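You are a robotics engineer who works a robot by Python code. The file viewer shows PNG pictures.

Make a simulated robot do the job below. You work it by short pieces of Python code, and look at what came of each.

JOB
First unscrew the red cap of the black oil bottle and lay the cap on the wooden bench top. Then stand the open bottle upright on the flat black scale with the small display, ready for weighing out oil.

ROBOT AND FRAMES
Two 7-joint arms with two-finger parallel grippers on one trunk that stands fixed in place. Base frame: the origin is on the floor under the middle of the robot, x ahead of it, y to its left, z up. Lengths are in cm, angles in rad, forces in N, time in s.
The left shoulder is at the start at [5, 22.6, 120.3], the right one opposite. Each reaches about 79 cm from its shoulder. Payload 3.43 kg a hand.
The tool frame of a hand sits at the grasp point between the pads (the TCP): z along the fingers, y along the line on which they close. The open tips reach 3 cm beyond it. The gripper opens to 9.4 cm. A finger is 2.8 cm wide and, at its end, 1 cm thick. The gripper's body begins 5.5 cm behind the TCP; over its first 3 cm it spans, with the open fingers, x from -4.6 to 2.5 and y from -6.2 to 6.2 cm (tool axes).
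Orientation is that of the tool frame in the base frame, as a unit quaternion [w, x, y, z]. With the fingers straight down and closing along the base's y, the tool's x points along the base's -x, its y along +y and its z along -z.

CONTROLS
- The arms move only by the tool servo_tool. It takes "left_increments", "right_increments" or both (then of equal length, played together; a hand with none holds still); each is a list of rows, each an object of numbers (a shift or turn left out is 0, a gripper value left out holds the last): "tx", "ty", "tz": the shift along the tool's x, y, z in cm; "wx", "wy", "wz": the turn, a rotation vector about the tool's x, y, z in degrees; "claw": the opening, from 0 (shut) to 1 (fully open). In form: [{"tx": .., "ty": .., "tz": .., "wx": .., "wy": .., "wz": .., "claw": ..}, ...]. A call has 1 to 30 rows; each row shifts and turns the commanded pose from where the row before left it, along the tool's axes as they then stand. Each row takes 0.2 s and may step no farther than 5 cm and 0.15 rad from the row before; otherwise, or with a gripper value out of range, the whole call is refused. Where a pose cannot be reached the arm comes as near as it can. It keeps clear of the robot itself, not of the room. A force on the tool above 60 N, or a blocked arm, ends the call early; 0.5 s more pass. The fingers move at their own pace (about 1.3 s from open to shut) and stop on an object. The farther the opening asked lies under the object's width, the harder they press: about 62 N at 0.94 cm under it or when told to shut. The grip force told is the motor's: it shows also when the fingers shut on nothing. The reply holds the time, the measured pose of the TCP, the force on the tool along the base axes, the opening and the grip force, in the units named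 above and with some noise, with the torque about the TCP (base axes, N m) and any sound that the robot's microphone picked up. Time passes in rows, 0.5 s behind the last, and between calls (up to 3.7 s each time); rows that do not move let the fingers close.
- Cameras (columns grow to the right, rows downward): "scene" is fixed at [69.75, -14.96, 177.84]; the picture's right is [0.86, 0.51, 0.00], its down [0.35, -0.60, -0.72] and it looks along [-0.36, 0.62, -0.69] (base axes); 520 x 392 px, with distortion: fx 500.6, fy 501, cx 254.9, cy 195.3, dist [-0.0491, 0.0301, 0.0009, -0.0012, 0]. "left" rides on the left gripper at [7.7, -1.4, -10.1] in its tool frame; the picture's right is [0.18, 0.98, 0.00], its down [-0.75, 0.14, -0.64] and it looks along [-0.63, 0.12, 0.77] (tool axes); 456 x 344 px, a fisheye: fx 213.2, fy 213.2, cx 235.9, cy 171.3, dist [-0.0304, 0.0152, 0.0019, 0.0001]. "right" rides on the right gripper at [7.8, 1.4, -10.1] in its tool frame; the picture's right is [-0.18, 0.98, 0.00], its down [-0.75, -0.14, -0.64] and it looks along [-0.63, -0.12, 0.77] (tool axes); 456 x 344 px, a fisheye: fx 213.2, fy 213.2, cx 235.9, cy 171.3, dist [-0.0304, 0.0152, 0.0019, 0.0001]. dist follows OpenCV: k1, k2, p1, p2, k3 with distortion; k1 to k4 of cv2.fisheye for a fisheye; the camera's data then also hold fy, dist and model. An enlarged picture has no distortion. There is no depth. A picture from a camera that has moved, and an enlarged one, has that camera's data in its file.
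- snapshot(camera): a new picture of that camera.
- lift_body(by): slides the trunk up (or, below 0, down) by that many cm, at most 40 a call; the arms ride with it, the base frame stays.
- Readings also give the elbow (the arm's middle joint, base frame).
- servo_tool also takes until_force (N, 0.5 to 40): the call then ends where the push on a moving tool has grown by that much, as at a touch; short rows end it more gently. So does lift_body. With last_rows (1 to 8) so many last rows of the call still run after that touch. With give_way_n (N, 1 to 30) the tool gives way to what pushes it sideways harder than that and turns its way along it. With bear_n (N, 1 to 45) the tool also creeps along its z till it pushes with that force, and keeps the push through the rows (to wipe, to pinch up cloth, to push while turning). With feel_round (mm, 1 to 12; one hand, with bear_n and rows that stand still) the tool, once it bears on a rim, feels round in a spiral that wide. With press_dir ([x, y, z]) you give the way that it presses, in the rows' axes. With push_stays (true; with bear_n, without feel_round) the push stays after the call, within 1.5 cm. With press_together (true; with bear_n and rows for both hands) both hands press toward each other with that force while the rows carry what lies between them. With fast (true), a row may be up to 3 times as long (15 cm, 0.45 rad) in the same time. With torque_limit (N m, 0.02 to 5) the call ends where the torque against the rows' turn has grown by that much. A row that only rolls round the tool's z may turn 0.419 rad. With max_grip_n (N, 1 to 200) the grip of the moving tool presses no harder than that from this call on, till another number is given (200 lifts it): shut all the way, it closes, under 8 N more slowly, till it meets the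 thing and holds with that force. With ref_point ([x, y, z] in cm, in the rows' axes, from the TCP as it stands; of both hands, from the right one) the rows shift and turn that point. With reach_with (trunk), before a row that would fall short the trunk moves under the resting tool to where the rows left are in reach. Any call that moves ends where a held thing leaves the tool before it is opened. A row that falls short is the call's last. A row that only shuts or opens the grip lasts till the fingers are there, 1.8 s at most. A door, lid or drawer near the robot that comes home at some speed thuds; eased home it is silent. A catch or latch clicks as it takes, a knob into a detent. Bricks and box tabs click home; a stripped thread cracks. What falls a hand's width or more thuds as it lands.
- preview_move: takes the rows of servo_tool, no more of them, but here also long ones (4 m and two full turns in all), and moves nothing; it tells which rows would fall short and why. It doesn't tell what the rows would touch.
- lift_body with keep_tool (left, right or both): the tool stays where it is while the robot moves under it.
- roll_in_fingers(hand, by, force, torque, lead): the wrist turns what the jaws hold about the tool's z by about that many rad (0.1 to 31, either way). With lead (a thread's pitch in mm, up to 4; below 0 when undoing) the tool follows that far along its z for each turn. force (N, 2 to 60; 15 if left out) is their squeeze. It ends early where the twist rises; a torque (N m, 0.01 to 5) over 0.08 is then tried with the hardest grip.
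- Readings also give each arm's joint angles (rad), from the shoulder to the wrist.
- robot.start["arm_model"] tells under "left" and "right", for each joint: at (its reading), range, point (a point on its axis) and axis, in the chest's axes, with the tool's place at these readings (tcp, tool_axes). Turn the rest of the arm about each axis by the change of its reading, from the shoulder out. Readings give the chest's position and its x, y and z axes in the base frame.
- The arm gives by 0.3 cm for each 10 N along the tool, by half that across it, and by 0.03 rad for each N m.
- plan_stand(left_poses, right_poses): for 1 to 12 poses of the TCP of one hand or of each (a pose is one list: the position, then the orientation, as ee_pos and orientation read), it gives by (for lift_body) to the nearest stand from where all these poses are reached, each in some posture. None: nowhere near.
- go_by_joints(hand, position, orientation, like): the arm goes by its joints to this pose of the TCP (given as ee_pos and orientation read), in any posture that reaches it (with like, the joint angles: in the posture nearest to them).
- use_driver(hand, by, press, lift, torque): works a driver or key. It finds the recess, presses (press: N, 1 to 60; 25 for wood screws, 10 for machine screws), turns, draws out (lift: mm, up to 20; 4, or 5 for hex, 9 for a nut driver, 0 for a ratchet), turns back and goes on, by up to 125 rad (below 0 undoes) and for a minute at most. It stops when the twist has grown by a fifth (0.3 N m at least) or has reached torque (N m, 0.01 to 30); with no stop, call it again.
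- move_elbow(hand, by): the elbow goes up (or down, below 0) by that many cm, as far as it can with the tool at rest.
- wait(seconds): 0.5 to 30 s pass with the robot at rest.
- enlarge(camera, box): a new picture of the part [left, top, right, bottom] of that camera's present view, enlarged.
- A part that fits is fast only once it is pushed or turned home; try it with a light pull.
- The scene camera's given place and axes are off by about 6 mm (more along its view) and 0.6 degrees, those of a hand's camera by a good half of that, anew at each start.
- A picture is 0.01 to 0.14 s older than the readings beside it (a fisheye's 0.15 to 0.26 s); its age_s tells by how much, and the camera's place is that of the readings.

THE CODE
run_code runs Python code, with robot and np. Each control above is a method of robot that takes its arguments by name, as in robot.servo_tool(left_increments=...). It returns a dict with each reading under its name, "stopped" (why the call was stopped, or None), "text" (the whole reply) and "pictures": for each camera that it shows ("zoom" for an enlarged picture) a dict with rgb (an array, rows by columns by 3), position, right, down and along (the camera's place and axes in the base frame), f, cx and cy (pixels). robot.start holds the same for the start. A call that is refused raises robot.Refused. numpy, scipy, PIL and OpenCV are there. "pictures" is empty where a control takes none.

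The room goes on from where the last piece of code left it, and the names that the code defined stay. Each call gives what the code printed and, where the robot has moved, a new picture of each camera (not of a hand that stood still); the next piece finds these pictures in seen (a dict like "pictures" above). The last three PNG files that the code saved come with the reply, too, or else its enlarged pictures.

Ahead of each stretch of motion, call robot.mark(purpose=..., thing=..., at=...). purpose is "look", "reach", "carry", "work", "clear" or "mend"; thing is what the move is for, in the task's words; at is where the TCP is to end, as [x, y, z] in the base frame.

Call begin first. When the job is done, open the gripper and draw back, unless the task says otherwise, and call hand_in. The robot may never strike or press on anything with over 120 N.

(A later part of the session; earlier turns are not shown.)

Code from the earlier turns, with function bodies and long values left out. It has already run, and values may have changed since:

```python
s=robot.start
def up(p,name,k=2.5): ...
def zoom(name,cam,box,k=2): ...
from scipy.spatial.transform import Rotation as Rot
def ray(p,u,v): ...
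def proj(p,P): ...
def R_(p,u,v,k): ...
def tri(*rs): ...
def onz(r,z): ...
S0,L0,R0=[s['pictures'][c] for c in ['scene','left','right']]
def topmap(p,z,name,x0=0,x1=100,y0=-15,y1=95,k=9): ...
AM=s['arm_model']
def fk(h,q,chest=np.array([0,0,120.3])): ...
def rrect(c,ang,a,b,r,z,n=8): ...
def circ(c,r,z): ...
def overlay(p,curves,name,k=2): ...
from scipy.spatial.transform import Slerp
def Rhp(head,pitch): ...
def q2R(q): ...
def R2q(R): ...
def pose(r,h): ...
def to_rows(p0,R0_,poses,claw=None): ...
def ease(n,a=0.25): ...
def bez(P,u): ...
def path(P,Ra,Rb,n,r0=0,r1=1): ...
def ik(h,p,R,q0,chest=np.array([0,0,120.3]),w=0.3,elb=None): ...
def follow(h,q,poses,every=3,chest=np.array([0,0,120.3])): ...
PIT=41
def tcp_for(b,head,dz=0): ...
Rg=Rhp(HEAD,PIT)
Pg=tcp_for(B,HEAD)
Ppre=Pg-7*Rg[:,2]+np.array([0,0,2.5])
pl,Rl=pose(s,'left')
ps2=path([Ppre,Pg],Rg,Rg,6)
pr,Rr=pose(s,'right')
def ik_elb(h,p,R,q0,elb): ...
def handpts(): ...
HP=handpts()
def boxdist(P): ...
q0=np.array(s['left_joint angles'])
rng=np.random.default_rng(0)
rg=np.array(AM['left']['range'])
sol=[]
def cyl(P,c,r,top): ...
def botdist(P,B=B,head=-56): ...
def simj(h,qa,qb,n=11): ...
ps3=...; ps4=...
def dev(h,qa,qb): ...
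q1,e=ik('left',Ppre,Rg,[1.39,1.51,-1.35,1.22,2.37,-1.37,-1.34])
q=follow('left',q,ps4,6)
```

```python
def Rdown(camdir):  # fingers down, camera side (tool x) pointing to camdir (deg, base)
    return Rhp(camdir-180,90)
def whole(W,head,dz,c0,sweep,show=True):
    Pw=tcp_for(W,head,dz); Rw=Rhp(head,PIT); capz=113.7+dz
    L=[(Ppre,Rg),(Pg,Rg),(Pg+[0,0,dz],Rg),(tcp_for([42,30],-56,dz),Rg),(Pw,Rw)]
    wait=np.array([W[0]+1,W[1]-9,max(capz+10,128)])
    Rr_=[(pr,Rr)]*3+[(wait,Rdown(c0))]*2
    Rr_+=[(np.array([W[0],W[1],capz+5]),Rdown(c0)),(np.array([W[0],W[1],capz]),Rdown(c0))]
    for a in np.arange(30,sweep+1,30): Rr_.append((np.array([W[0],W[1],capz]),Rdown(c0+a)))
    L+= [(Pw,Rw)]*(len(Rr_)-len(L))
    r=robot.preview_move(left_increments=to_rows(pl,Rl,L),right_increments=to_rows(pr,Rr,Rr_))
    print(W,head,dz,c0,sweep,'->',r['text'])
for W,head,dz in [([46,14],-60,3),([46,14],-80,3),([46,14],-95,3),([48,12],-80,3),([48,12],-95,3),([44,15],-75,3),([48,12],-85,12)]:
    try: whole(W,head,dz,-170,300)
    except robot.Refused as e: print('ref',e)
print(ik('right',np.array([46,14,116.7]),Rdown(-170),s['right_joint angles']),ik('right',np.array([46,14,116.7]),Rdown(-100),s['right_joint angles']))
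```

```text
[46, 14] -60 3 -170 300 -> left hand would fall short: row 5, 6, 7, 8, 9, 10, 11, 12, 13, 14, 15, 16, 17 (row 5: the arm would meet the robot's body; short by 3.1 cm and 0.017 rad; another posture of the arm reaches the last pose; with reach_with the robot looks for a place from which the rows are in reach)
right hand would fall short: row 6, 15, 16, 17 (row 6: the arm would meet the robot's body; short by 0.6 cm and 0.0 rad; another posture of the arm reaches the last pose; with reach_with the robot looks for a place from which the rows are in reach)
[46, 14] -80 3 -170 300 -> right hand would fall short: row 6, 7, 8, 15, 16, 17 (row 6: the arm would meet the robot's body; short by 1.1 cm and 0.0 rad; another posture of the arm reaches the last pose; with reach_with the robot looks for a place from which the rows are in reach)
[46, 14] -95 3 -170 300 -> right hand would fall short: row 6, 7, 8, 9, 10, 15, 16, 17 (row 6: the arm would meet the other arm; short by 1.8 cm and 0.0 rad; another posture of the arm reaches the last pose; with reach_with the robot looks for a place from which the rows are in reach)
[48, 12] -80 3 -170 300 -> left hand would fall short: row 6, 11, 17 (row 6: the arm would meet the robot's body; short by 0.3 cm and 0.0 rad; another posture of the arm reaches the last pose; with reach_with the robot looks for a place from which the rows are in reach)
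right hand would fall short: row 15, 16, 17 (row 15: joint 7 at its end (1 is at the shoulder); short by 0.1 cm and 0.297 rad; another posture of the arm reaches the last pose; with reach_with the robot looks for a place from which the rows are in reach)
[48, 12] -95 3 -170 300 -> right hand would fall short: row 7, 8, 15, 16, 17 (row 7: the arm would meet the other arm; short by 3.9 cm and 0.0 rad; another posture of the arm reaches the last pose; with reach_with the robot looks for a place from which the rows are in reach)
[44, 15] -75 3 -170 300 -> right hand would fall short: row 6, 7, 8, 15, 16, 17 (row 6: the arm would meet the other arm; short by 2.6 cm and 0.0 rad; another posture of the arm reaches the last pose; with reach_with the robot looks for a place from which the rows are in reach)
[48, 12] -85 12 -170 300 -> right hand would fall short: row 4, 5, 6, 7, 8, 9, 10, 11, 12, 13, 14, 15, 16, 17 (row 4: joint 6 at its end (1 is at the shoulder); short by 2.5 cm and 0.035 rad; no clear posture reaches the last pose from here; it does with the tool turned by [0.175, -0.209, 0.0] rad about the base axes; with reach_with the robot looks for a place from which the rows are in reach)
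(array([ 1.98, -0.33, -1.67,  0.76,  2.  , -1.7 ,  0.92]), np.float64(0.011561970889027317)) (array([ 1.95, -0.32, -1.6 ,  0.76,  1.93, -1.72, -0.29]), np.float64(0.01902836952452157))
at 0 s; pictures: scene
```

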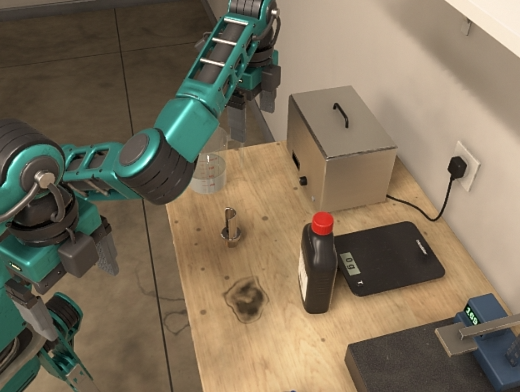

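```python
print('bracket',tri(R_(S0,1165,85,2.5),R_(L0,972,755,2.5)))
for z in (140,145,150,155): 
    a=onz(R_(S0,1112,0,2.5),z); b=onz(R_(S0,1299,146,2.5),z); print(z,a,a[0]+a[1],b,b[0]+b[1])
from scipy.optimize import minimize
Pmid=np.array([41,53,119.])
def fkf(q): return fk('left',q)
res={}
for name,qi in (('unflip',[0.55,1.42,-0.35,1.22,-0.95,1.46,1.88]),('flip',[0.55,1.42,-0.35,1.22,2.19,-1.46,-1.26]),('flip2',[1.39,1.51,-1.35,1.22,2.37,-1.37,-1.34])):
    q1,e=ik('left',Pmid,Rg,qi); q1,e=ik('left',Pmid,Rg,q1)
    def cost(v):
        Q=[q0+(v-q0)*u for u in np.linspace(0,1,6)]+[v+(q1-v)*u for u in np.linspace(0.2,1,5)]
        F=[fkf(q) for q in Q]; T=np.array([f[0] for f in F]); Wr=np.array([f[2][5] for f in F]); E=np.array([f[2][3] for f in F])
        return np.linalg.norm(np.diff(T,axis=0),axis=1).sum()+0.3*np.linalg.norm(np.diff(Wr,axis=0),axis=1).sum()+3*np.maximum(0,118-T[:,2]).sum()+3*np.maximum(0,112-E[:,2]).sum()+5*(np.linalg.norm(v-q0)+np.linalg.norm(q1-v))
    r=minimize(cost,(q0+q1)/2,bounds=rg,method='L-BFGS-B',options=dict(maxiter=40))
    res[name]=(r.x,q1); print(name,q1,'direct',dev('left',q0,q1),'via',r.x,fkf(r.x)[0],dev('left',q0,r.x),dev('left',r.x,q1))
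```

```text
bracket (array([ 58.68,  87.59, 131.83]), [0.36, 0.36])
140 [ 53.74  82.19 140.  ] 135.92966605510048 [ 69.72  66.11 140.  ] 135.82645662179198
145 [ 55.85  69.36 145.  ] 125.20825140722782 [ 69.72  55.4  145.  ] 125.11867958402877
150 [ 57.97  56.52 150.  ] 114.48683675935513 [ 69.73  44.68 150.  ] 114.41090254626555
155 [ 60.08  43.68 155.  ] 103.76542211148244 [ 69.73  33.97 155.  ] 103.70312550850235
unflip [ 0.82  1.46 -0.28  1.18 -1.03  1.74  2.04] direct [ 24.77 119.    84.69 115.86] via [1.23 0.41 0.61 0.88 0.1  2.01 1.77] [ 33.9   51.36 133.57] [  7.58 126.84  19.   112.68] [  8.73 119.    31.64 111.97]
flip [ 0.82  1.46 -0.28  1.18  2.12 -1.74 -1.1 ] direct [ 37.81 119.   116.21 115.86] via [1.29 0.25 0.45 1.08 1.17 1.29 0.4 ] [ 43.47  62.64 134.41] [  6.23 127.    23.96 113.97] [ 15.85 119.    55.73 111.98]
flip2 [ 1.59  1.53 -1.19  1.18  2.24 -1.66 -1.15] direct [ 48.42 119.   146.56 121.11] via [ 0.77  1.13 -0.28  1.17  1.74  1.87  0.26] [ 29.78  67.42 132.02] [  6.46 126.8   26.75 111.62] [ 24.21 119.    61.5  112.  ]
at 0 s; pictures: none, as the robot has not moved
```

```python
Pmid=np.array([41.8,53.2,116.])
q1,e=ik('left',Pmid,Rg,[1.0,1.42,-0.6,1.22,2.19,-1.46,-1.26]); q1,e=ik('left',Pmid,Rg,q1); print(q1)
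def cost(v):
    Q=[q0+(v-q0)*u for u in np.linspace(0,1,7)]+[v+(q1-v)*u for u in np.linspace(1/6,1,6)]
    F=[fkf(q) for q in Q]; T=np.array([f[0] for f in F]); Wr=np.array([f[2][5] for f in F]); E=np.array([f[2][3] for f in F])
    return np.linalg.norm(np.diff(T,axis=0),axis=1).sum()+0.3*np.linalg.norm(np.diff(Wr,axis=0),axis=1).sum()+3*np.maximum(0,121-T[:-1,2]).sum()+3*np.maximum(0,113-E[:,2]).sum()+8*(np.linalg.norm(v-q0)+np.linalg.norm(q1-v))+1.5*np.maximum(0,T[:,0]+T[:,1]-110).sum()+1.5*np.maximum(0,T[:,2]-136).sum()
r=minimize(cost,res['flip'][0],bounds=rg,method='L-BFGS-B',options=dict(maxiter=60)); qv=r.x
print(qv,dev('left',q0,qv),dev('left',qv,q1))
simj('left',q0,qv,6); simj('left',qv,q1,9)
```

```text
[ 0.97  1.51 -0.63  1.17  2.23 -1.62 -1.2 ]
[ 0.77  1.19 -0.36  1.87  2.65  2.01  1.2 ] [ 14.48 126.32  38.15 112.31] [ 21.17 116.    52.91 113.  ]
   [ 32.01  49.33 127.  ] [ 0. -0. -1.] elb [ 32.2   22.44 133.97] wr [ 31.97  49.34 146.  ] box 19.8 jug 20.3 met 22.1 bot 17.8
   [ 27.37  56.93 126.68] [ 0.01  0.25 -0.97] elb [ 33.78  29.69 127.2 ] wr [ 27.23  52.18 145.08] box 19.8 jug 17.6 met 20.5 bot 21.4
   [ 23.84  61.48 130.33] [-0.12  0.58 -0.81] elb [ 32.12  36.39 120.45] wr [ 26.1   50.45 145.63] box 21.9 jug 16.4 met 24.6 bot 26.9
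   [ 24.97  62.31 135.09] [-0.24  0.84 -0.48] elb [ 27.66  42.25 115.18] wr [ 29.55  46.34 144.3 ] box 24.1 jug 20.5 met 29.6 bot 27.3
   [ 31.08  60.74 135.57] [-0.22  0.97 -0.13] elb [ 21.38  47.01 112.51] wr [ 35.24  42.37 138.09] box 24.2 jug 23.2 met 27.2 bot 21.7
   [ 37.28  59.48 127.99] [-0.08  1.    0.06] elb [ 14.64  50.5  113.  ] wr [ 38.72  40.57 126.79] box 19.1 jug 20.4 met 19.6 bot 10.8
   [ 37.28  59.48 127.99] [-0.08  1.    0.06] elb [ 14.64  50.5  113.  ] wr [ 38.72  40.57 126.79] box 19.1 jug 20.4 met 19.6 bot 10.8
   [ 43.05  60.78 133.35] [0.19 0.92 0.34] elb [ 14.05  50.94 113.99] wr [ 39.43  43.29 126.86] box 20.9 jug 24.7 met 20.6 bot 8.9
   [ 48.52  59.78 136.98] [0.46 0.72 0.53] elb [ 13.39  51.33 114.94] wr [ 39.8   46.19 126.97] box 19.9 jug 24.6 met 20.6 bot 9.6
   [ 53.15  57.36 137.94] [0.7  0.43 0.57] elb [ 12.68  51.69 115.87] wr [ 39.81  49.22 127.12] box 17.2 jug 24.7 met 21.4 bot 10.4
   [ 56.22  54.58 135.94] [0.88 0.12 0.45] elb [ 11.92  52.   116.77] wr [ 39.43  52.37 127.32] box 17.1 jug 24.3 met 21.0 bot 11.4
   [ 56.97  52.41 131.47] [ 0.96 -0.17  0.21] elb [ 11.1   52.27 117.63] wr [ 38.65  55.57 127.56] box 14.6 jug 22.7 met 21.7 bot 7.1
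   [ 54.84  51.44 125.66] [ 0.92 -0.39 -0.11] elb [ 10.24  52.49 118.45] wr [ 37.46  58.79 127.83] box 12.0 jug 21.8 met 17.5 bot 6.1
   [ 49.65  51.79 120.  ] [ 0.73 -0.54 -0.43] elb [  9.33  52.68 119.23] wr [ 35.83  61.98 128.14] box 6.9 jug 16.2 met 15.2 bot 5.0
   [ 41.8  53.2 116. ] [ 0.42 -0.63 -0.66] elb [  8.38  52.82 119.96] wr [ 33.78  65.09 128.47] box 5.5 jug 12.8 met 13.7 bot 7.8
at 0 s; pictures: none, as the robot has not moved
```

```python
def cost2(v):
    F=[fkf(q0+(v-q0)*u) for u in np.linspace(0,1,9)]; T=np.array([f[0] for f in F]); Wr=np.array([f[2][5] for f in F]); E=np.array([f[2][3] for f in F])
    A,Bq=T[0],T[-1]; t=np.clip((T-A)@(Bq-A)/((Bq-A)@(Bq-A)),0,1); dv=np.linalg.norm(T-A-t[:,None]*(Bq-A),axis=1).max()
    rot=np.linalg.norm(Rot.from_matrix(Rg.T@F[-1][1]).as_rotvec())
    return (np.linalg.norm(np.diff(T,axis=0),axis=1).sum()+np.linalg.norm(Bq-Ppre)+0.3*(np.linalg.norm(np.diff(Wr,axis=0),axis=1).sum()+np.linalg.norm(Wr[-1]-(Ppre-19*Rg[:,2])))+10*rot+5*np.linalg.norm(v-q0)
      +3*np.maximum(0,121-T[:,2]).sum()+3*np.maximum(0,112-E[:,2]).sum()+1.5*np.maximum(0,T[:,0]+T[:,1]-110).sum()+1.5*np.maximum(0,T[:,2]-140).sum()+5*max(0,dv-17))
bd=rg.copy(); bd[1]=[0.9,1.45]; bd[2]=[-1.6,-0.35]; bd[4]=[0.8,2.5]; bd[5]=[-1.8,-0.6]; bd[3]=[0.6,2.2]
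out=[]
for i in range(4):
    r=minimize(cost2,rng.uniform(-.3,.3,7)+[0.7,1.2,-0.5,1.5,1.8,-0.9,-0.7],bounds=bd,method='L-BFGS-B',options=dict(maxiter=50)); out.append((r.fun,r.x)); print('%.1f'%r.fun,r.x,fkf(r.x)[0],dev('left',q0,r.x))
qe=min(out,key=lambda x:x[0])[1]
simj('left',q0,qe,9); print(fkf(qe)[1])
print('earlier'); simj('left',q0,res['flip'][0],4); simj('left',*res['flip'],7)
```

```text
298.4 [ 1.19  1.45 -0.35  0.69  2.5  -0.6  -1.35] [ 40.43  80.77 140.  ] [ 17.39 127.    68.95 119.51]
292.9 [ 0.67  1.26 -0.35  1.29  2.5  -0.6  -0.79] [ 58.1   50.47 121.  ] [ 32.49 121.    97.64 112.05]
292.9 [ 0.68  1.24 -0.35  1.29  2.5  -0.6  -0.74] [ 58.39  49.9  121.  ] [ 32.41 121.    97.58 111.9 ]
292.6 [ 0.65  1.27 -0.35  1.3   2.5  -0.6  -1.15] [ 57.85  50.51 120.53] [ 32.42 120.53  98.17 112.02]
   [ 32.01  49.33 127.  ] [ 0. -0. -1.] elb [ 32.2   22.44 133.97] wr [ 31.97  49.34 146.  ] box 19.8 jug 20.3 met 22.1 bot 17.8
   [ 29.    60.57 128.23] [-0.1   0.45 -0.89] elb [ 33.66  27.32 129.4 ] wr [ 30.85  52.08 145.13] box 20.0 jug 16.9 met 22.3 bot 23.7
   [ 25.9   68.67 134.29] [-0.25  0.8  -0.54] elb [ 33.62  32.02 124.61] wr [ 30.71  53.46 144.61] box 22.7 jug 20.3 met 30.8 bot 30.0
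   [ 25.96  71.9  143.31] [-0.31  0.95 -0.03] elb [ 32.1   36.43 120.08] wr [ 31.91  53.86 143.84] box 31.0 jug 28.5 met 35.5 bot 30.5
   [ 31.26  70.13 151.26] [-0.16  0.86  0.48] elb [ 29.3   40.45 116.27] wr [ 34.31  53.78 142.08] box 29.3 jug 30.9 met 35.1 bot 26.4
   [ 40.96  64.89 153.69] [0.19 0.59 0.79] elb [ 25.51  44.03 113.55] wr [ 37.32  53.75 138.73] box 25.0 jug 30.3 met 32.5 bot 23.8
   [ 51.42  58.58 148.18] [0.6  0.23 0.77] elb [ 21.12  47.08 112.17] wr [ 40.    54.25 133.63] box 21.8 jug 28.5 met 29.4 bot 16.9
   [ 58.05  53.39 135.78] [ 0.88 -0.12  0.46] elb [ 16.58  49.54 112.25] wr [ 41.29  55.6  127.11] box 13.4 jug 26.5 met 23.2 bot 7.9
   [ 57.85  50.51 120.53] [ 0.92 -0.39  0.02] elb [ 12.35  51.38 113.78] wr [ 40.37  57.95 120.09] box 6.7 jug 19.8 met 16.0 bot 1.5
[[ 0.01  0.39  0.92]
 [-0.03  0.92 -0.39]
 [-1.   -0.03  0.02]]
earlier
   [ 32.01  49.33 127.  ] [ 0. -0. -1.] elb [ 32.2   22.44 133.97] wr [ 31.97  49.34 146.  ] box 19.8 jug 20.3 met 22.1 bot 17.8
   [ 31.81  57.11 129.11] [-0.3   0.44 -0.85] elb [ 34.44  25.44 127.5 ] wr [ 37.51  48.79 145.21] box 20.2 jug 19.9 met 22.6 bot 21.6
   [ 35.17  61.63 133.05] [-0.5   0.76 -0.42] elb [ 34.9   28.32 120.66] wr [ 44.68  47.24 141.01] box 22.9 jug 23.8 met 29.3 bot 22.7
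   [ 43.47  62.64 134.41] [-0.43  0.9   0.12] elb [ 33.54  31.06 113.97] wr [ 51.58  45.6  132.18] box 20.8 jug 32.1 met 31.7 bot 13.0
   [ 43.47  62.64 134.41] [-0.43  0.9   0.12] elb [ 33.54  31.06 113.97] wr [ 51.58  45.6  132.18] box 20.8 jug 32.1 met 31.7 bot 13.0
   [ 47.55  66.94 140.99] [-0.06  0.86  0.5 ] elb [ 30.96  36.49 112.61] wr [ 48.72  50.54 131.46] box 21.5 jug 34.5 met 29.0 bot 12.4
   [ 52.88  66.02 144.37] [0.38 0.6  0.7 ] elb [ 27.43  41.4  112.  ] wr [ 45.69  54.58 131.01] box 18.2 jug 29.4 met 28.6 bot 14.5
   [ 57.24  61.86 142.22] [0.77 0.21 0.6 ] elb [ 23.21  45.6  112.29] wr [ 42.6   57.89 130.77] box 16.5 jug 28.7 met 28.3 bot 15.8
   [ 57.69  57.14 134.89] [ 0.96 -0.18  0.22] elb [ 18.58  48.96 113.55] wr [ 39.49  60.63 130.73] box 14.9 jug 25.8 met 25.5 bot 11.4
   [ 52.18  53.95 125.63] [ 0.84 -0.47 -0.28] elb [ 13.84  51.35 115.8 ] wr [ 36.3   62.94 130.94] box 9.4 jug 20.1 met 20.2 bot 10.7
   [ 41.  53. 119.] [ 0.42 -0.63 -0.66] elb [  9.26  52.68 118.95] wr [ 32.98  64.89 131.47] box 8.2 jug 13.4 met 15.8 bot 9.3
at 0 s; pictures: none, as the robot has not moved
```

```python
bd=rg.copy(); bd[1]=[0.9,1.4]; bd[2]=[-1.6,-0.3]; bd[4]=[-1.6,-0.6]; bd[5]=[0.8,1.85]; bd[3]=[0.7,2.2]
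out=[]
for i in range(3):
    r=minimize(cost2,rng.uniform(-.2,.2,7)+[0.8,1.2,-0.5,1.2,-1.0,1.6,2.0],bounds=bd,method='L-BFGS-B',options=dict(maxiter=50)); out.append((r.fun,r.x)); print('%.1f'%r.fun,r.x,fkf(r.x)[0],dev('left',q0,r.x))
qe=min(out,key=lambda x:x[0])[1]
simj('left',q0,qe,9); print(fkf(qe)[1])
print('earlier'); simj('left',q0,res['unflip'][0],4); simj('left',*res['unflip'],7)
```

```text
144.9 [ 0.86  1.16 -0.3   0.86 -0.6   1.85  1.96] [ 44.73  48.34 118.31] [ 19.52 118.31  70.38 113.07]
144.8 [ 0.85  1.18 -0.3   0.85 -0.6   1.85  1.81] [ 44.42  49.16 118.39] [ 19.58 118.39  70.34 113.26]
144.8 [ 0.86  1.17 -0.3   0.85 -0.6   1.85  1.89] [ 44.48  49.22 118.37] [ 19.56 118.37  70.31 113.26]
   [ 32.01  49.33 127.  ] [ 0. -0. -1.] elb [ 32.2   22.44 133.97] wr [ 31.97  49.34 146.  ] box 19.8 jug 20.3 met 22.1 bot 17.8
   [ 25.02  53.41 128.56] [-0.38  0.09 -0.92] elb [ 33.48  26.96 130.13] wr [ 32.22  51.72 146.06] box 24.0 jug 18.4 met 22.2 bot 23.7
   [ 19.64  54.53 132.74] [-0.73  0.07 -0.68] elb [ 33.58  31.33 126.07] wr [ 33.48  53.3  145.71] box 28.9 jug 19.6 met 25.9 bot 26.9
   [ 17.81  52.98 138.25] [-0.94 -0.08 -0.32] elb [ 32.52  35.46 122.13] wr [ 35.72  54.47 144.41] box 29.9 jug 23.8 met 31.0 bot 28.3
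   [ 20.52  49.73 142.82] [-0.95 -0.31  0.06] elb [ 30.39  39.28 118.63] wr [ 38.52  55.71 141.7 ] box 27.3 jug 27.4 met 33.1 bot 26.8
   [ 27.2   46.28 143.98] [-0.73 -0.59  0.35] elb [ 27.37  42.73 115.85] wr [ 41.1   57.42 137.39] box 23.8 jug 28.7 met 32.2 bot 20.8
   [ 35.61  44.27 140.  ] [-0.36 -0.82  0.44] elb [ 23.69  45.76 114.01] wr [ 42.52  59.91 131.72] box 17.0 jug 28.0 met 27.6 bot 12.5
   [ 42.46  45.05 130.8 ] [ 0.03 -0.96  0.28] elb [ 19.64  48.31 113.27] wr [ 41.94  63.27 125.41] box 10.1 jug 23.1 met 19.7 bot 6.6
   [ 44.48  49.22 118.37] [ 0.29 -0.95 -0.06] elb [ 15.53  50.35 113.68] wr [ 38.88  67.33 119.59] box 1.8 jug 17.0 met 12.4 bot 4.2
[[-0.1   0.95  0.29]
 [ 0.04  0.3  -0.95]
 [-0.99 -0.08 -0.06]]
earlier
   [ 32.01  49.33 127.  ] [ 0. -0. -1.] elb [ 32.2   22.44 133.97] wr [ 31.97  49.34 146.  ] box 19.8 jug 20.3 met 22.1 bot 17.8
   [ 27.    53.13 128.28] [-0.62  0.1  -0.78] elb [ 34.41  27.05 126.78] wr [ 38.76  51.21 143.08] box 23.7 jug 19.2 met 21.6 bot 20.0
   [ 27.08  53.56 132.51] [-0.98  0.04 -0.19] elb [ 34.09  31.49 119.36] wr [ 45.73  52.78 136.08] box 23.1 jug 21.2 met 24.8 bot 17.2
   [ 33.9   51.36 133.57] [-0.86 -0.19  0.47] elb [ 31.4   35.68 112.68] wr [ 50.28  54.9  124.61] box 14.6 jug 23.8 met 22.9 bot 9.1
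   [ 33.9   51.36 133.57] [-0.86 -0.19  0.47] elb [ 31.4   35.68 112.68] wr [ 50.28  54.9  124.61] box 14.6 jug 23.8 met 22.9 bot 9.1
   [ 33.82  49.28 136.95] [-0.65 -0.5   0.56] elb [ 28.53  40.03 112.05] wr [ 46.25  58.84 126.22] box 12.7 jug 24.4 met 25.3 bot 11.4
   [ 35.72  46.73 137.76] [-0.36 -0.77  0.52] elb [ 25.1   43.88 112.05] wr [ 42.64  61.45 127.93] box 13.4 jug 25.1 met 25.4 bot 10.3
   [ 38.67  45.1  135.69] [-0.05 -0.94  0.33] elb [ 21.28  47.15 112.73] wr [ 39.6   63.03 129.48] box 13.8 jug 24.1 met 22.8 bot 10.8
   [ 41.34  45.4  131.14] [ 0.22 -0.97  0.03] elb [ 17.25  49.74 114.12] wr [ 37.12  63.92 130.64] box 11.9 jug 21.9 met 19.8 bot 11.4
   [ 42.43  48.09 125.1 ] [ 0.39 -0.86 -0.33] elb [ 13.18  51.6  116.22] wr [ 35.    64.45 131.29] box 9.9 jug 17.4 met 17.9 bot 10.9
   [ 41.  53. 119.] [ 0.42 -0.63 -0.66] elb [  9.26  52.68 118.96] wr [ 32.98  64.89 131.47] box 8.2 jug 13.4 met 15.8 bot 9.3
at 0 s; pictures: none, as the robot has not moved
```

```python
def cost3(v):
    c=cost2(v)
    for u in (0.85,1):
        a,b,_=fkf(q0+(v-q0)*u); P=a+HP@b.T
        c+=6*max(0,7-boxdist(P))+6*max(0,7-botdist(P))
    return c+10*max(0,dev1(v)-18)
def dev1(v):
    T=np.array([fkf(q0+(v-q0)*u)[0] for u in (0,.3,.38,.45,.52,.6,1)]); A,Bq=T[0],T[-1]; t=np.clip((T-A)@(Bq-A)/((Bq-A)@(Bq-A)),0,1)
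    return np.linalg.norm(T-A-t[:,None]*(Bq-A),axis=1).max()
bd=rg.copy(); bd[1]=[0.9,1.45]; bd[2]=[-1.6,-0.15]; bd[4]=[-1.6,-0.5]; bd[5]=[0.8,1.92]; bd[3]=[0.7,2.2]
out=[]
for i in range(3):
    r=minimize(cost3,rng.uniform(-.15,.15,7)+[0.9,1.25,-0.3,1.0,-.8,1.8,2.0],bounds=bd,method='L-BFGS-B',options=dict(maxiter=50)); out.append((r.fun,r.x)); print('%.1f'%r.fun,r.x,fkf(r.x)[0],dev('left',q0,r.x))
qe=min(out,key=lambda x:x[0])[1]
simj('left',q0,qe,9); pe,Re,_=fkf(qe); print(Re)
pa=path([pe,Ppre+[0,0,1],Pg],Re,Rg,14,0,0.65)
q=follow('left',qe,pa,3); print([round(boxdist(p+HP@R.T),1) for p,R in pa])
W=np.array([42,12.]); Pw=tcp_for(W,-85,2)
q=follow('left',q,path([Pg,Pw],Rg,Rhp(-85,PIT),16),5)
pb=path([Pw,tcp_for([60.3,59.7],0,4)],Rhp(-85,PIT),Rhp(0,PIT),20)
q=follow('left',q,pb,4); print([round(boxdist(p+HP@R.T),1) for p,R in pb])
```

```text
174.6 [ 2.2   1.45 -0.16  1.95 -0.5   1.92  3.  ] [  5.36  30.26 140.93] [ 17.54 127.    62.8  124.23]
174.1 [ 2.15  1.45 -0.15  2.   -0.5   1.92  3.  ] [  6.35  29.64 140.01] [ 17.97 127.    62.87 124.13]
174.1 [ 2.13  1.45 -0.15  1.97 -0.5   1.92  3.  ] [  6.67  30.11 140.62] [ 17.98 127.    62.78 124.07]
   [ 32.01  49.33 127.  ] [ 0. -0. -1.] elb [ 32.2   22.44 133.97] wr [ 31.97  49.34 146.  ] box 19.8 jug 20.3 met 22.1 bot 17.8
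   [ 20.5   52.8  128.77] [-0.14 -0.01 -0.99] elb [ 31.42  28.02 134.41] wr [ 23.25  53.09 147.57] box 27.0 jug 17.0 met 23.3 bot 26.5
   [  9.79  51.97 130.38] [-0.27 -0.13 -0.96] elb [ 29.76  33.37 134.34] wr [ 14.85  54.47 148.52] box 33.9 jug 17.8 met 26.6 bot 35.0
   [  1.52  47.81 132.1 ] [-0.31 -0.32 -0.89] elb [ 27.3   38.32 133.77] wr [  7.49  53.85 149.09] box 39.4 jug 19.0 met 31.8 bot 42.9
   [ -3.32  41.84 134.06] [-0.26 -0.53 -0.81] elb [ 24.15  42.72 132.7 ] wr [  1.67  51.83 149.43] box 46.5 jug 23.2 met 36.6 bot 47.5
   [ -4.46  35.81 136.23] [-0.11 -0.7  -0.71] elb [ 20.45  46.45 131.15] wr [ -2.33  49.09 149.65] box 50.8 jug 28.8 met 40.3 bot 47.3
   [ -2.44  31.27 138.34] [ 0.11 -0.79 -0.6 ] elb [ 16.31  49.4  129.16] wr [ -4.55  46.32 149.74] box 49.7 jug 31.8 met 40.9 bot 47.5
   [  1.71  29.25 139.97] [ 0.36 -0.78 -0.51] elb [ 11.89  51.5  126.77] wr [ -5.2   44.09 149.61] box 49.2 jug 29.6 met 40.0 bot 47.9
   [  6.67  30.11 140.62] [ 0.6  -0.67 -0.45] elb [  7.32  52.68 124.07] wr [ -4.68  42.78 149.1 ] box 48.5 jug 27.9 met 39.4 bot 46.9
[[ 0.32  0.74  0.6 ]
 [ 0.71  0.24 -0.67]
 [-0.63  0.63 -0.45]]
0 [  7.68  30.67 139.79] q [ 1.8   1.44  0.16  1.99 -0.52  1.94  3.  ] e0.02 elb [  8.17  52.71 123.07] wr [ -3.63  43.31 148.38]
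3 [ 21.4   38.02 128.28] q [ 0.2   1.11  1.24  2.09 -0.87  2.01  2.58] e0.00 elb [  8.    50.66 108.96] wr [ 10.83  50.22 138.29]
6 [ 35.79  44.8  115.33] q [ 0.08  1.03  0.78  1.77 -1.3   1.85  2.24] e0.00 elb [  7.58  49.29 105.96] wr [ 26.76  56.69 127.07]
9 [ 44.56  47.48 106.07] q [ 0.33  1.03  0.29  1.39 -1.44  1.69  2.08] e0.00 elb [ 11.68  48.94 106.64] wr [ 36.54  59.36 118.54]
12 [ 47.38  46.88 101.72] q [ 0.4   0.96  0.17  1.28 -1.51  1.63  1.99] e0.00 elb [ 13.55  47.66 105.34] wr [ 39.36  58.77 114.19]
13 [ 47.47  46.77 101.5 ] q [ 0.4   0.96  0.17  1.28 -1.52  1.63  1.99] e0.00 elb [ 13.57  47.59 105.23] wr [ 39.45  58.66 113.97]
[np.float64(47.1), np.float64(43.2), np.float64(37.1), np.float64(29.4), np.float64(22.8), np.float64(17.2), np.float64(12.9), np.float64(9.9), np.float64(7.1), np.float64(4.9), np.float64(3.1), np.float64(3.1), np.float64(3.4), np.float64(3.6)]
0 [ 47.41  46.44 101.52] q [ 0.4   0.95  0.17  1.3  -1.51  1.63  1.99] e0.00 elb [ 13.51  47.55 105.14] wr [ 39.45  58.37 113.99]
5 [ 45.55  36.21 102.17] q [ 0.32  0.88  0.14  1.62 -1.49  1.62  2.15] e0.00 elb [ 12.82  46.24 102.83] wr [ 39.65  49.27 114.63]
10 [ 43.16  23.01 103.  ] q [ 0.4   0.76 -0.06  1.89 -1.54  1.61  2.33] e0.00 elb [ 15.45  43.33 100.64] wr [ 40.12  37.02 115.47]
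15 [ 41.73  15.09 103.5 ] q [ 0.5   0.64 -0.23  1.97 -1.6   1.61  2.42] e0.00 elb [18.56 40.24 99.55] wr [ 40.48  29.37 115.97]
0 [ 41.83  15.39 103.51] q [ 0.5   0.64 -0.23  1.97 -1.6   1.61  2.42] e0.00 elb [18.43 40.37 99.58] wr [ 40.44  29.66 115.98]
4 [ 44.31  22.52 103.83] q [ 0.41  0.74 -0.06  1.93 -1.61  1.56  2.45] e0.00 elb [ 15.74  43.02 100.48] wr [ 39.6   36.07 116.3 ]
8 [ 48.43  34.42 104.37] q [ 0.33  0.84  0.14  1.78 -1.7   1.47  2.51] e0.00 elb [ 13.38  45.45 102.06] wr [ 38.87  45.1  116.83]
12 [ 52.56  46.32 104.9 ] q [ 0.4   0.91  0.18  1.53 -1.85  1.35  2.61] e0.00 elb [ 13.97  46.71 104.07] wr [ 39.62  52.49 117.37]
16 [ 56.27  57.02 105.38] q [ 0.62  0.93  0.09  1.21 -2.06  1.23  2.69] e0.00 elb [ 17.15  46.98 106.76] wr [ 41.99  58.3  117.85]
19 [ 57.2  59.7 105.5] q [ 0.71  0.92  0.05  1.1  -2.12  1.2   2.71] e0.00 elb [ 18.41  46.83 107.73] wr [ 42.86  59.7  117.97]
[np.float64(30.2), np.float64(29.2), np.float64(27.6), np.float64(25.5), np.float64(23.0), np.float64(20.4), np.float64(18.0), np.float64(16.0), np.float64(14.2), np.float64(12.7), np.float64(11.5), np.float64(9.9), np.float64(8.2), np.float64(6.7), np.float64(5.4), np.float64(4.5), np.float64(4.1), np.float64(4.0), np.float64(4.0), np.float64(3.9)]
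at 0 s; pictures: none, as the robot has not moved
```

```python
Pmid=np.array([41.8,52.6,117.5])
for qi in ([1.1,1.5,-0.75,1.2,-0.95,1.6,1.95],[1.4,1.5,-1.1,1.2,-0.9,1.6,1.95]):
    q1,e=ik('left',Pmid,Rg,qi); q1,e=ik('left',Pmid,Rg,q1); print('end',q1)
    def cost(v):
        Q=[q0+(v-q0)*u for u in np.linspace(0,1,6)]+[v+(q1-v)*u for u in np.linspace(.2,1,5)]
        F=[fkf(q) for q in Q]; T=np.array([f[0] for f in F]); Wr=np.array([f[2][5] for f in F]); E=np.array([f[2][3] for f in F])
        rot=sum(np.linalg.norm(Rot.from_matrix(a[1].T@b[1]).as_rotvec()) for a,b in zip(F[:-1],F[1:]))
        return np.linalg.norm(np.diff(T,axis=0),axis=1).sum()+0.4*np.linalg.norm(np.diff(Wr,axis=0),axis=1).sum()+10*rot+3*np.maximum(0,121-T[:-1,2]).sum()+3*np.maximum(0,114-E[:,2]).sum()+3*np.maximum(0,126-Wr[:,2]).sum()+5*(np.linalg.norm(v-q0)+np.linalg.norm(q1-v))
    bd=rg.copy(); bd[5]=[-1.9,1.9]; bd[3]=[0.6,2.3]
    r=minimize(cost,np.clip(res['unflip'][0],bd[:,0],bd[:,1]),bounds=bd,method='L-BFGS-B',options=dict(maxiter=50)); qv=r.x
    print('via',qv,r.fun,dev('left',q0,qv),dev('left',qv,q1))
    simj('left',q0,qv,4); simj('left',qv,q1,6)
    res[qi[0]]=(qv,q1)
```

```text
end [ 1.12  1.51 -0.73  1.19 -0.92  1.63  1.98]
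via [1.18 0.79 0.23 0.81 0.1  1.9  1.74] 152.30663703794994 [ 12.23 127.    32.55 114.  ] [ 10.12 117.5   34.94 114.  ]
   [ 32.01  49.33 127.  ] [ 0. -0. -1.] elb [ 32.2   22.44 133.97] wr [ 31.97  49.34 146.  ] box 19.8 jug 20.3 met 22.1 bot 17.8
   [ 23.03  55.89 131.08] [-0.68  0.13 -0.72] elb [ 33.72  30.65 126.33] wr [ 35.92  53.48 144.83] box 27.1 jug 19.0 met 24.2 bot 24.2
   [ 22.63  55.6  139.08] [-1.   -0.09  0.01] elb [ 31.13  38.13 118.99] wr [ 41.56  57.23 138.86] box 24.6 jug 24.8 met 29.9 bot 23.3
   [ 33.02  53.25 139.64] [-0.57 -0.51  0.65] elb [ 25.25  44.41 114.  ] wr [ 43.8   62.98 127.39] box 13.7 jug 24.0 met 27.1 bot 14.4
   [ 33.02  53.25 139.64] [-0.57 -0.51  0.65] elb [ 25.25  44.41 114.  ] wr [ 43.8   62.98 127.39] box 13.7 jug 24.0 met 27.1 bot 14.4
   [ 35.88  48.68 140.85] [-0.28 -0.79  0.55] elb [ 22.39  46.99 115.02] wr [ 41.26  63.61 130.39] box 14.8 jug 26.2 met 27.2 bot 13.6
   [ 39.52  45.68 138.27] [ 0.01 -0.95  0.32] elb [ 19.24  49.15 116.17] wr [ 39.26  63.67 132.19] box 16.6 jug 25.1 met 24.8 bot 13.2
   [ 42.54  45.29 132.67] [ 0.26 -0.97  0.  ] elb [ 15.86  50.86 117.42] wr [ 37.6   63.64 132.66] box 13.4 jug 23.4 met 21.5 bot 12.5
   [ 43.61  47.78 125.29] [ 0.41 -0.85 -0.35] elb [ 12.27  52.09 118.78] wr [ 35.91  63.85 131.87] box 10.3 jug 18.4 met 18.4 bot 11.0
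   [ 41.8  52.6 117.5] [ 0.42 -0.63 -0.66] elb [  8.54  52.8  120.24] wr [ 33.78  64.49 129.97] box 6.9 jug 13.5 met 14.9 bot 8.0
end [ 1.43  1.52 -1.07  1.19 -0.89  1.62  1.97]
via [ 0.78  1.3  -0.06  1.   -0.22  1.9   1.66] 154.54914573958735 [ 20.63 126.65  53.53 114.  ] [  3.91 117.5   17.95 115.88]
   [ 32.01  49.33 127.  ] [ 0. -0. -1.] elb [ 32.2   22.44 133.97] wr [ 31.97  49.34 146.  ] box 19.8 jug 20.3 met 22.1 bot 17.8
   [ 16.45  55.94 132.06] [-0.82 -0.04 -0.57] elb [ 32.5   35.43 122.55] wr [ 32.08  56.79 142.84] box 27.5 jug 17.9 met 26.4 bot 27.6
   [ 20.42  50.41 141.99] [-0.76 -0.59  0.26] elb [ 23.88  45.78 114.73] wr [ 34.87  61.69 136.97] box 22.7 jug 24.3 met 31.6 bot 24.5
   [ 35.62  49.88 131.46] [ 0.13 -0.98  0.18] elb [ 12.14  51.82 115.88] wr [ 33.24  68.42 128.04] box 10.0 jug 18.6 met 19.1 bot 14.8
   [ 35.62  49.88 131.46] [ 0.13 -0.98  0.18] elb [ 12.14  51.82 115.88] wr [ 33.24  68.42 128.04] box 10.0 jug 18.6 met 19.1 bot 14.8
   [ 38.24  48.39 129.72] [ 0.22 -0.98  0.  ] elb [ 11.91  52.07 117.35] wr [ 34.15  66.94 129.69] box 10.5 jug 19.1 met 18.6 bot 14.5
   [ 40.19  47.97 127.27] [ 0.29 -0.94 -0.18] elb [ 11.36  52.29 118.62] wr [ 34.59  65.79 130.72] box 10.3 jug 18.1 met 18.2 bot 14.0
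   [ 41.44  48.64 124.3 ] [ 0.36 -0.86 -0.36] elb [ 10.54  52.49 119.65] wr [ 34.63  65.01 131.11] box 9.2 jug 16.8 met 17.9 bot 10.2
   [ 41.98  50.26 121.  ] [ 0.4  -0.75 -0.52] elb [  9.51  52.67 120.38] wr [ 34.34  64.59 130.86] box 7.8 jug 15.3 met 17.7 bot 7.7
   [ 41.8  52.6 117.5] [ 0.42 -0.63 -0.66] elb [  8.33  52.82 120.79] wr [ 33.78  64.49 129.97] box 6.9 jug 13.5 met 14.9 bot 8.0
at 0 s; pictures: none, as the robot has not moved
```

```python
qv,q1=res[1.1]
def brief(r,hs=('left','right')):
    print('t',r['time'],'stopped',r['stopped'],'chest',r.get('chest position'))
    for h in hs:
        print(' ',h,r[h+'_ee_pos'],r[h+'_orientation'],'F',r[h+'_ft_force'],'M',r[h+'_moment'],'gap',r[h+'_finger_gap'],'grip',r[h+'_grasp_force'],'\n    q',r[h+'_joint angles'],'elb',r[h+'_elbow'])
    ex=[k for k in r if not k.startswith(('left_','right_','chest','trunk')) and k not in('time','stopped','text','pictures')]
    for k in ex: print('  ',k,r[k])
pv,Rv,_=fk('left',qv)
robot.mark(purpose='reach',thing='black oil bottle',at=[float(x) for x in Pg])
r=robot.go_by_joints(hand='left',position=[float(x) for x in pv],orientation=R2q(Rv),like=[float(x) for x in qv]); brief(r,['left'])
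if r['stopped'] is None and np.abs(np.array(r['left_joint angles'])-qv).max()<0.35:
    r=robot.go_by_joints(hand='left',position=[float(x) for x in Pmid],orientation=R2q(Rg),like=[float(x) for x in q1]); brief(r)
last=r
```

```text
Traceback (most recent call last):
  File "code19", line 11, in <module>
    r=robot.go_by_joints(hand='left',position=[float(x) for x in pv],orientation=R2q(Rv),like=[float(x) for x in qv]); brief(r,['left'])
Refused: it found no way there; nothing moved
at 0 s; pictures: scene
```

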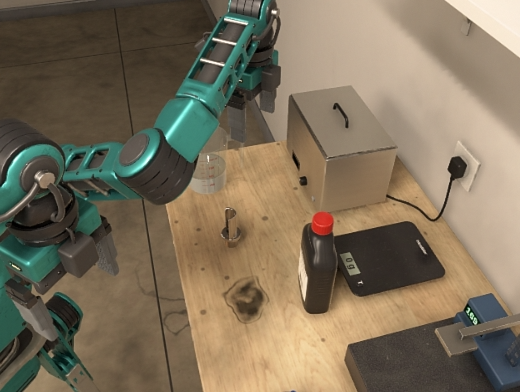

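```python
print(pv,R2q(Rv))
print(robot.plan_stand(left_poses=[[float(x) for x in pv]+R2q(Rv)])['text'])
Q=[q0+(qv-q0)*u for u in np.linspace(0.1,1,10)]+[qv+(q1-qv)*u for u in np.linspace(0.1,1,10)]
pp=[fk('left',q)[:2] for q in Q]
print(robot.preview_move(left_increments=to_rows(pl,Rl,pp[:10]))['text'])
print(robot.preview_move(left_increments=to_rows(pl,Rl,pp))['text'])
```

```text
[ 33.02  53.25 139.64] [0.8044266094413934, 0.3947111098243582, -0.14700170706254695, -0.41891701794573155]
by: 0.0
every row is in reach
every row is in reach
at 0 s; pictures: scene
```

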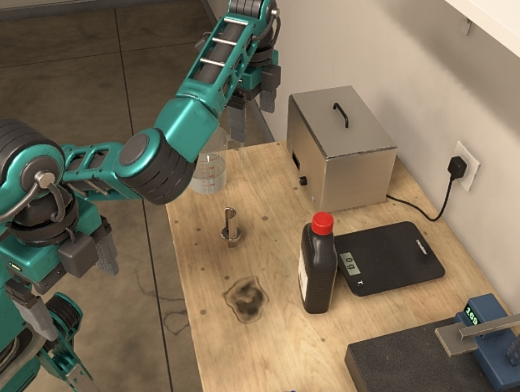

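```python
sl=Slerp([0,1],Rot.from_matrix([Rl,Rg]))
def blend(lp,lr,pp=pp):
    out=[]
    for i,(p,R) in enumerate(pp):
        u=(i+1)/len(pp); pd=pl+(Pmid-pl)*u; Rd=sl(u).as_matrix()
        out.append((pd+lp*(p-pd),Rd@Rot.from_rotvec(lr*Rot.from_matrix(Rd.T@R).as_rotvec()).as_matrix()))
    return out
tail=[(Pg,Rg),(tcp_for([42,25],-75,2),Rhp(-75,PIT)),(tcp_for([42,12],-85,2),Rhp(-85,PIT)),(tcp_for([38,2],-95,-5),Rhp(-95,PIT))]
for lp,lr in [(1,1),(0.5,1),(1,.8),(.5,.8),(1,.6),(.5,.6),(.4,.4),(0,0)]:
    print(lp,lr,robot.preview_move(left_increments=to_rows(pl,Rl,blend(lp,lr)+tail))['text'][:200])
```

```text
1 1 every row is in reach
0.5 1 left hand would fall short: row 7, 8, 9, 10, 11, 12, 13, 14, 15, 16, 17, 18, 19, 20, 21, 22, 23, 24 (row 7: joint 6 at its end (1 is at the shoulder); short by 1.1 cm and 0.279 rad; another posture of
1 0.8 every row is in reach
0.5 0.8 left hand would fall short: row 8, 9, 10, 11, 12, 13, 14, 15, 16, 17, 18, 19, 20, 21, 22, 23, 24 (row 8: joint 6 at its end (1 is at the shoulder); short by 0.5 cm and 0.087 rad; another posture of th
1 0.6 every row is in reach
0.5 0.6 left hand would fall short: row 10, 11, 12, 13, 14, 15, 16, 17, 18, 19, 20, 21, 22, 23 (row 10: joint 6 at its end (1 is at the shoulder); short by 2.1 cm and 2.531 rad; another posture of the arm rea
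0.4 0.4 left hand would fall short: row 23, 24 (row 23: the arm would meet the other arm; short by 3.0 cm and 0.035 rad; another posture of the arm reaches the last pose; with reach_with the robot looks for a
0 0 left hand would fall short: row 23, 24 (row 23: the arm would meet the other arm; short by 3.0 cm and 0.035 rad; another posture of the arm reaches the last pose; with reach_with the robot looks for a
at 0 s; pictures: scene
```

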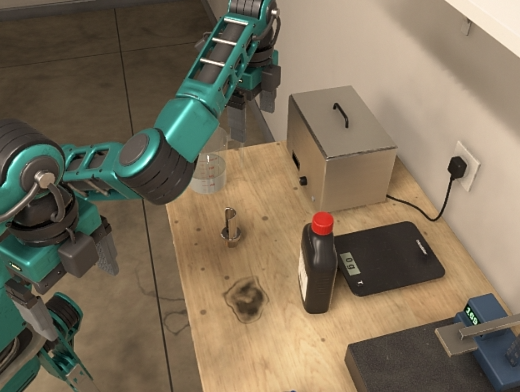

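```python
SH=np.array([5,22.56,120.3])
def elbcircle(p,R):
    w=p-19*R[:,2]; d=np.linalg.norm(w-SH); u=(w-SH)/d; a=(30.45**2-29.47**2+d*d)/(2*d); rr=np.sqrt(max(0,30.45**2-a*a))
    e1=np.cross(u,[0,0,1.]); e1/=np.linalg.norm(e1); e2=np.cross(u,e1); t=np.linspace(0,6.283,48)
    return SH+a*u+rr*(np.outer(np.cos(t),e1)+np.outer(np.sin(t),e2)),d
for lp,lr in [(1,1),(1,.8),(1,.6)]:
    b=blend(lp,lr); print(lp,lr); follow('left',q0,b,3)
    print(' met',np.array([cyl(elbcircle(*x)[0],[27.5,46.7],2.2,102) for x in b]).round(0),'\n jug',np.array([cyl(elbcircle(*x)[0],[10,62],7,109) for x in b]).round(0),'\n d',np.array([elbcircle(*x)[1] for x in b]).round(0))
    print(' box',min(boxdist(p+HP@R.T) for p,R in b),'bot',min(botdist(p+HP@R.T) for p,R in b),'rot',sum(np.linalg.norm(Rot.from_matrix(x[1].T@y[1]).as_rotvec()) for x,y in zip([(pl,Rl)]+b[:-1],b)))
```

```text
1 1
0 [ 28.98  52.08 127.42] q [1.95 0.01 1.12 1.46 0.99 1.93 1.54] e0.00 elb [ 32.87  24.62 132.39] wr [ 32.85  50.78 145.97]
3 [ 22.01  56.3  132.66] q [1.75 0.22 0.91 1.24 0.61 1.88 1.67] e0.00 elb [ 33.65  30.7  126.62] wr [ 37.02  54.18 144.11]
6 [ 23.27  55.34 139.68] q [1.5  0.43 0.7  1.03 0.23 1.88 1.79] e0.00 elb [ 32.07  36.49 120.04] wr [ 42.04  57.69 137.92]
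9 [ 33.02  53.25 139.64] q [ 1.23  0.67  0.48  0.81 -0.15  1.9   1.87] e0.00 elb [ 27.47  42.22 114.32] wr [ 43.8   62.98 127.39]
12 [ 37.69  46.9  140.  ] q [ 1.18  0.86  0.23  0.93 -0.47  1.87  1.96] e0.00 elb [ 23.84  45.81 114.68] wr [ 40.2   63.68 131.45]
15 [ 42.54  45.29 132.67] q [ 1.08  1.05  0.02  1.04 -0.79  1.85  2.03] e0.00 elb [ 19.25  48.92 114.92] wr [ 37.6   63.64 132.66]
18 [ 43.1   49.96 121.36] q [ 0.84  1.28 -0.09  1.15 -1.07  1.8   2.06] e0.00 elb [ 13.02  51.59 115.83] wr [ 34.93  64.11 131.04]
19 [ 41.8  52.6 117.5] q [ 0.68  1.38 -0.09  1.19 -1.12  1.75  2.06] e0.00 elb [ 10.29  52.36 116.96] wr [ 33.79  64.49 129.97]
 met [16. 16. 17. 17. 16. 16. 15. 14. 13. 12. 12. 13. 13. 13. 12. 12. 11. 11.
 10.  9.] 
 jug [14. 14. 15. 15. 15. 15. 15. 14. 14. 13. 12. 12. 11. 11. 11. 10.  9.  8.
  7.  6.] 
 d [47. 49. 50. 51. 52. 53. 54. 55. 56. 56. 56. 56. 55. 55. 54. 54. 53. 53.
 52. 52.]
 box 6.8531531637829834 bot 7.914522211151361 rot 5.121997143380231
1 0.8
0 [ 28.98  52.08 127.42] q [1.98 0.01 1.13 1.47 1.01 1.93 1.5 ] e0.00 elb [ 32.56  24.66 133.06] wr [ 31.91  51.05 146.16]
3 [ 22.01  56.3  132.66] q [1.86 0.18 0.95 1.28 0.7  1.88 1.57] e0.00 elb [ 32.98  29.73 129.92] wr [ 34.09  53.66 147.09]
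6 [ 23.27  55.34 139.68] q [1.71 0.31 0.75 1.04 0.39 1.91 1.67] e0.00 elb [ 33.1   33.01 125.58] wr [ 41.55  53.84 144.63]
9 [ 33.02  53.25 139.64] q [ 1.06  0.92  0.4   0.9  -0.33  1.83  2.  ] e0.00 elb [ 21.34  47.27 113.26] wr [ 35.67  68.22 128.23]
12 [ 37.69  46.9  140.  ] q [ 1.15  1.04  0.12  1.02 -0.59  1.81  2.1 ] e0.00 elb [ 19.67  48.89 115.98] wr [ 34.99  65.09 135.24]
15 [ 42.54  45.29 132.67] q [ 1.12  1.14 -0.08  1.11 -0.86  1.81  2.14] e0.00 elb [ 17.39  50.11 116.47] wr [ 35.76  62.78 135.71]
18 [ 43.1   49.96 121.36] q [ 0.88  1.32 -0.17  1.17 -1.06  1.77  2.09] e0.00 elb [ 12.4   51.87 116.7 ] wr [ 34.88  63.57 131.74]
19 [ 41.8  52.6 117.5] q [ 0.71  1.42 -0.18  1.19 -1.06  1.72  2.04] e0.00 elb [  9.75  52.53 117.83] wr [ 33.79  64.49 129.97]
 met [16. 17. 17. 18. 19. 19. 19. 19. 18. 12. 13. 13. 14. 14. 13. 13. 12. 11.
 10.  9.] 
 jug [13. 14. 15. 16. 17. 18. 19. 19. 20.  9.  9. 10. 10. 11. 11. 10.  9.  9.
  8.  6.] 
 d [47. 48. 49. 50. 51. 53. 54. 55. 56. 56. 55. 55. 54. 54. 53. 53. 53. 52.
 52. 52.]
 box 6.8531531657248 bot 7.94606931137143 rot 5.1286821689753435
1 0.6
0 [ 28.98  52.08 127.42] q [2.   0.01 1.15 1.49 1.03 1.93 1.47] e0.00 elb [ 32.24  24.75 133.72] wr [ 30.97  51.36 146.3 ]
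3 [ 22.01  56.3  132.66] q [1.98 0.17 0.99 1.31 0.78 1.89 1.46] e0.00 elb [ 31.77  29.29 133.16] wr [ 30.59  53.83 149.43]
6 [ 23.27  55.34 139.68] q [1.92 0.22 0.82 1.04 0.56 1.96 1.55] e0.00 elb [ 32.11  30.75 131.49] wr [ 37.96  51.85 151.21]
9 [ 33.02  53.25 139.64] q [ 1.14  1.03  0.5   0.96 -0.82  1.93  2.31] e0.00 elb [ 19.28  49.03 115.59] wr [ 28.    70.59 133.7 ]
12 [ 37.69  46.9  140.  ] q [ 1.29  1.03  0.19  1.08 -0.99  1.94  2.39] e0.00 elb [ 20.3   48.78 117.99] wr [ 30.94  64.65 140.42]
15 [ 42.54  45.29 132.67] q [ 1.19  1.05  0.05  1.16 -1.17  1.94  2.35] e0.00 elb [ 19.67  48.98 116.6 ] wr [ 34.5   61.36 138.85]
18 [ 43.1   49.96 121.36] q [ 0.87  1.17  0.07  1.19 -1.31  1.93  2.19] e0.00 elb [ 15.35  50.54 114.21] wr [ 34.86  63.01 132.43]
19 [ 41.8  52.6 117.5] q [ 0.7   1.21  0.15  1.19 -1.35  1.92  2.12] e0.00 elb [ 13.21  51.11 113.65] wr [ 33.79  64.49 129.97]
 met [16. 17. 18. 20. 21. 22. 23. 24. 24. 15. 16. 16. 16. 16. 15. 14. 13. 11.
 10.  9.] 
 jug [13. 14. 14. 16. 18. 20. 22. 24. 25.  9. 10. 11. 11. 12. 12. 11. 10.  9.
  8.  6.] 
 d [47. 48. 49. 50. 51. 52. 54. 55. 57. 55. 54. 54. 53. 53. 52. 52. 52. 52.
 52. 52.]
 box 6.853153167666597 bot 8.000406707618392 rot 5.145509091742088
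at 0 s; pictures: none, as the robot has not moved
```

```python
import time,re
def whole2(W,head,dz,tilt=0,tdir=-100,c0=-150,sweep=180):
    T=Rot.from_rotvec(np.radians(tilt)*np.array([-np.sin(np.radians(tdir)),np.cos(np.radians(tdir)),0])).as_matrix()
    C=np.array([W[0],W[1],101.5+dz]); f=lambda p:C+T@(np.array(p)-C)
    Pw=f(tcp_for(W,head,dz)); Rw=T@Rhp(head,PIT); capz=113.7+dz
    L=[(Ppre,Rg),(Pg,Rg),(Pg+[0,0,dz],Rg),(tcp_for([43,30],-66,dz),Rhp(-66,PIT)),(Pw,Rw)]
    wait=np.array([W[0],W[1]-14,124.])
    Rr_=[(pr,Rr)]*3+[(wait,Rdown(c0))]*2
    Rr_+=[(f([W[0],W[1],capz+3.5]),T@Rdown(c0)),(f([W[0],W[1],capz]),T@Rdown(c0))]
    for a in np.arange(45,sweep+1,45): Rr_.append((f([W[0],W[1],capz]),T@Rdown(c0+a)))
    L+= [(Pw,Rw)]*(len(Rr_)-len(L))
    t=robot.preview_move(left_increments=to_rows(pl,Rl,L),right_increments=to_rows(pr,Rr,Rr_))['text']
    if t.startswith('every'): return 'ok'
    return '/'.join(l[0]+('B' if 'body' in l else 'A' if 'other arm' in l else 'J')+re.search(r'short by ([\d.]+)',l).group(1) for l in t.split('\n') if 'short by' in l)
t0=time.time()
for tilt in (0,12):
  for head in (-70,-85):
    print('tilt',tilt,'head',head)
    for y in (10,13,16,19):
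        if time.time()-t0>200: break
        print('  y',y,[whole2([x,y],head,2,tilt) for x in (43,46,49)])
print(time.time()-t0)
```

```text
tilt 0 head -70
  y 10 ['lB7.5', 'lB4.8', 'lB4.8']
  y 13 ['lB3.1', 'lB3.1', 'lB1.1/rJ0.6']
  y 16 ['ok', 'rJ1.1', 'rJ4.2']
  y 19 ['rA7.0', 'rJ5.1', 'rJ8.2']
tilt 0 head -85
  y 10 ['lB3.6', 'lB4.1', 'lB1.1']
  y 13 ['lB0.9', 'ok', 'rJ0.6']
  y 16 ['rA5.8', 'rA2.7', 'rJ4.2']
  y 19 ['rA7.3', 'rB5.4', 'rJ8.2']
tilt 12 head -70
  y 10 ['lB7.1', 'lB7.1', 'lB7.0']
  y 13 ['lB4.4', 'lB4.3', 'lB4.0']
  y 16 ['lB1.8', 'lB1.5', 'lB1.1']
  y 19 ['ok', 'ok', 'ok']
tilt 12 head -85
  y 10 ['lB6.1', 'lB5.7', 'lB5.1']
  y 13 ['lB3.2', 'lB2.7', 'lB1.7']
  y 16 ['lB0.4', 'ok', 'ok']
  y 19 ['ok', 'ok', 'ok']
58.647645235061646
at 0 s; pictures: scene
```

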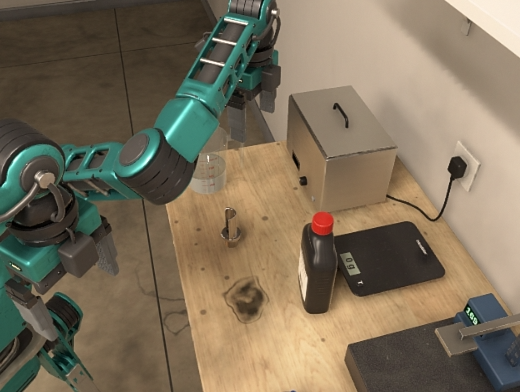

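```python
t0=time.time()
for tilt,tdir,head in ((10,-110,-78),(13,-110,-78)):
    print('tilt',tilt,'dir',tdir,'head',head)
    for y in (15,17,19,21,23,25):
        print('  y',y,[whole2([x,y],head,2,tilt,tdir,-165,225-20) for x in (41,44,47,50)])
print(time.time()-t0)
```

```text
tilt 10 dir -110 head -78
  y 15 ['lB1.6', 'lB1.3', 'lB0.7', 'ok']
  y 17 ['ok', 'ok', 'ok', 'ok']
  y 19 ['ok', 'ok', 'rA1.3', 'ok']
  y 21 ['rA9.3', 'rA11.3', 'rA6.5', 'rJ4.3']
  y 23 ['rA11.6', 'rA12.1', 'rA8.2', 'rB12.3']
  y 25 ['rA9.9', 'rA12.5', 'rB9.4', 'rJ2.0']
tilt 13 dir -110 head -78
  y 15 ['lB2.2', 'lB1.9', 'lB1.5', 'lB0.7']
  y 17 ['lB0.4', 'ok', 'ok', 'ok']
  y 19 ['ok', 'ok', 'ok', 'ok']
  y 21 ['rA4.5', 'rA7.3', 'rA4.3', 'ok']
  y 23 ['rA7.3', 'rA11.9', 'rA7.2', 'rB9.2']
  y 25 ['rA11.2', 'rA7.8', 'rA8.6', 'rJ2.0']
67.75226759910583
at 0 s; pictures: scene
```

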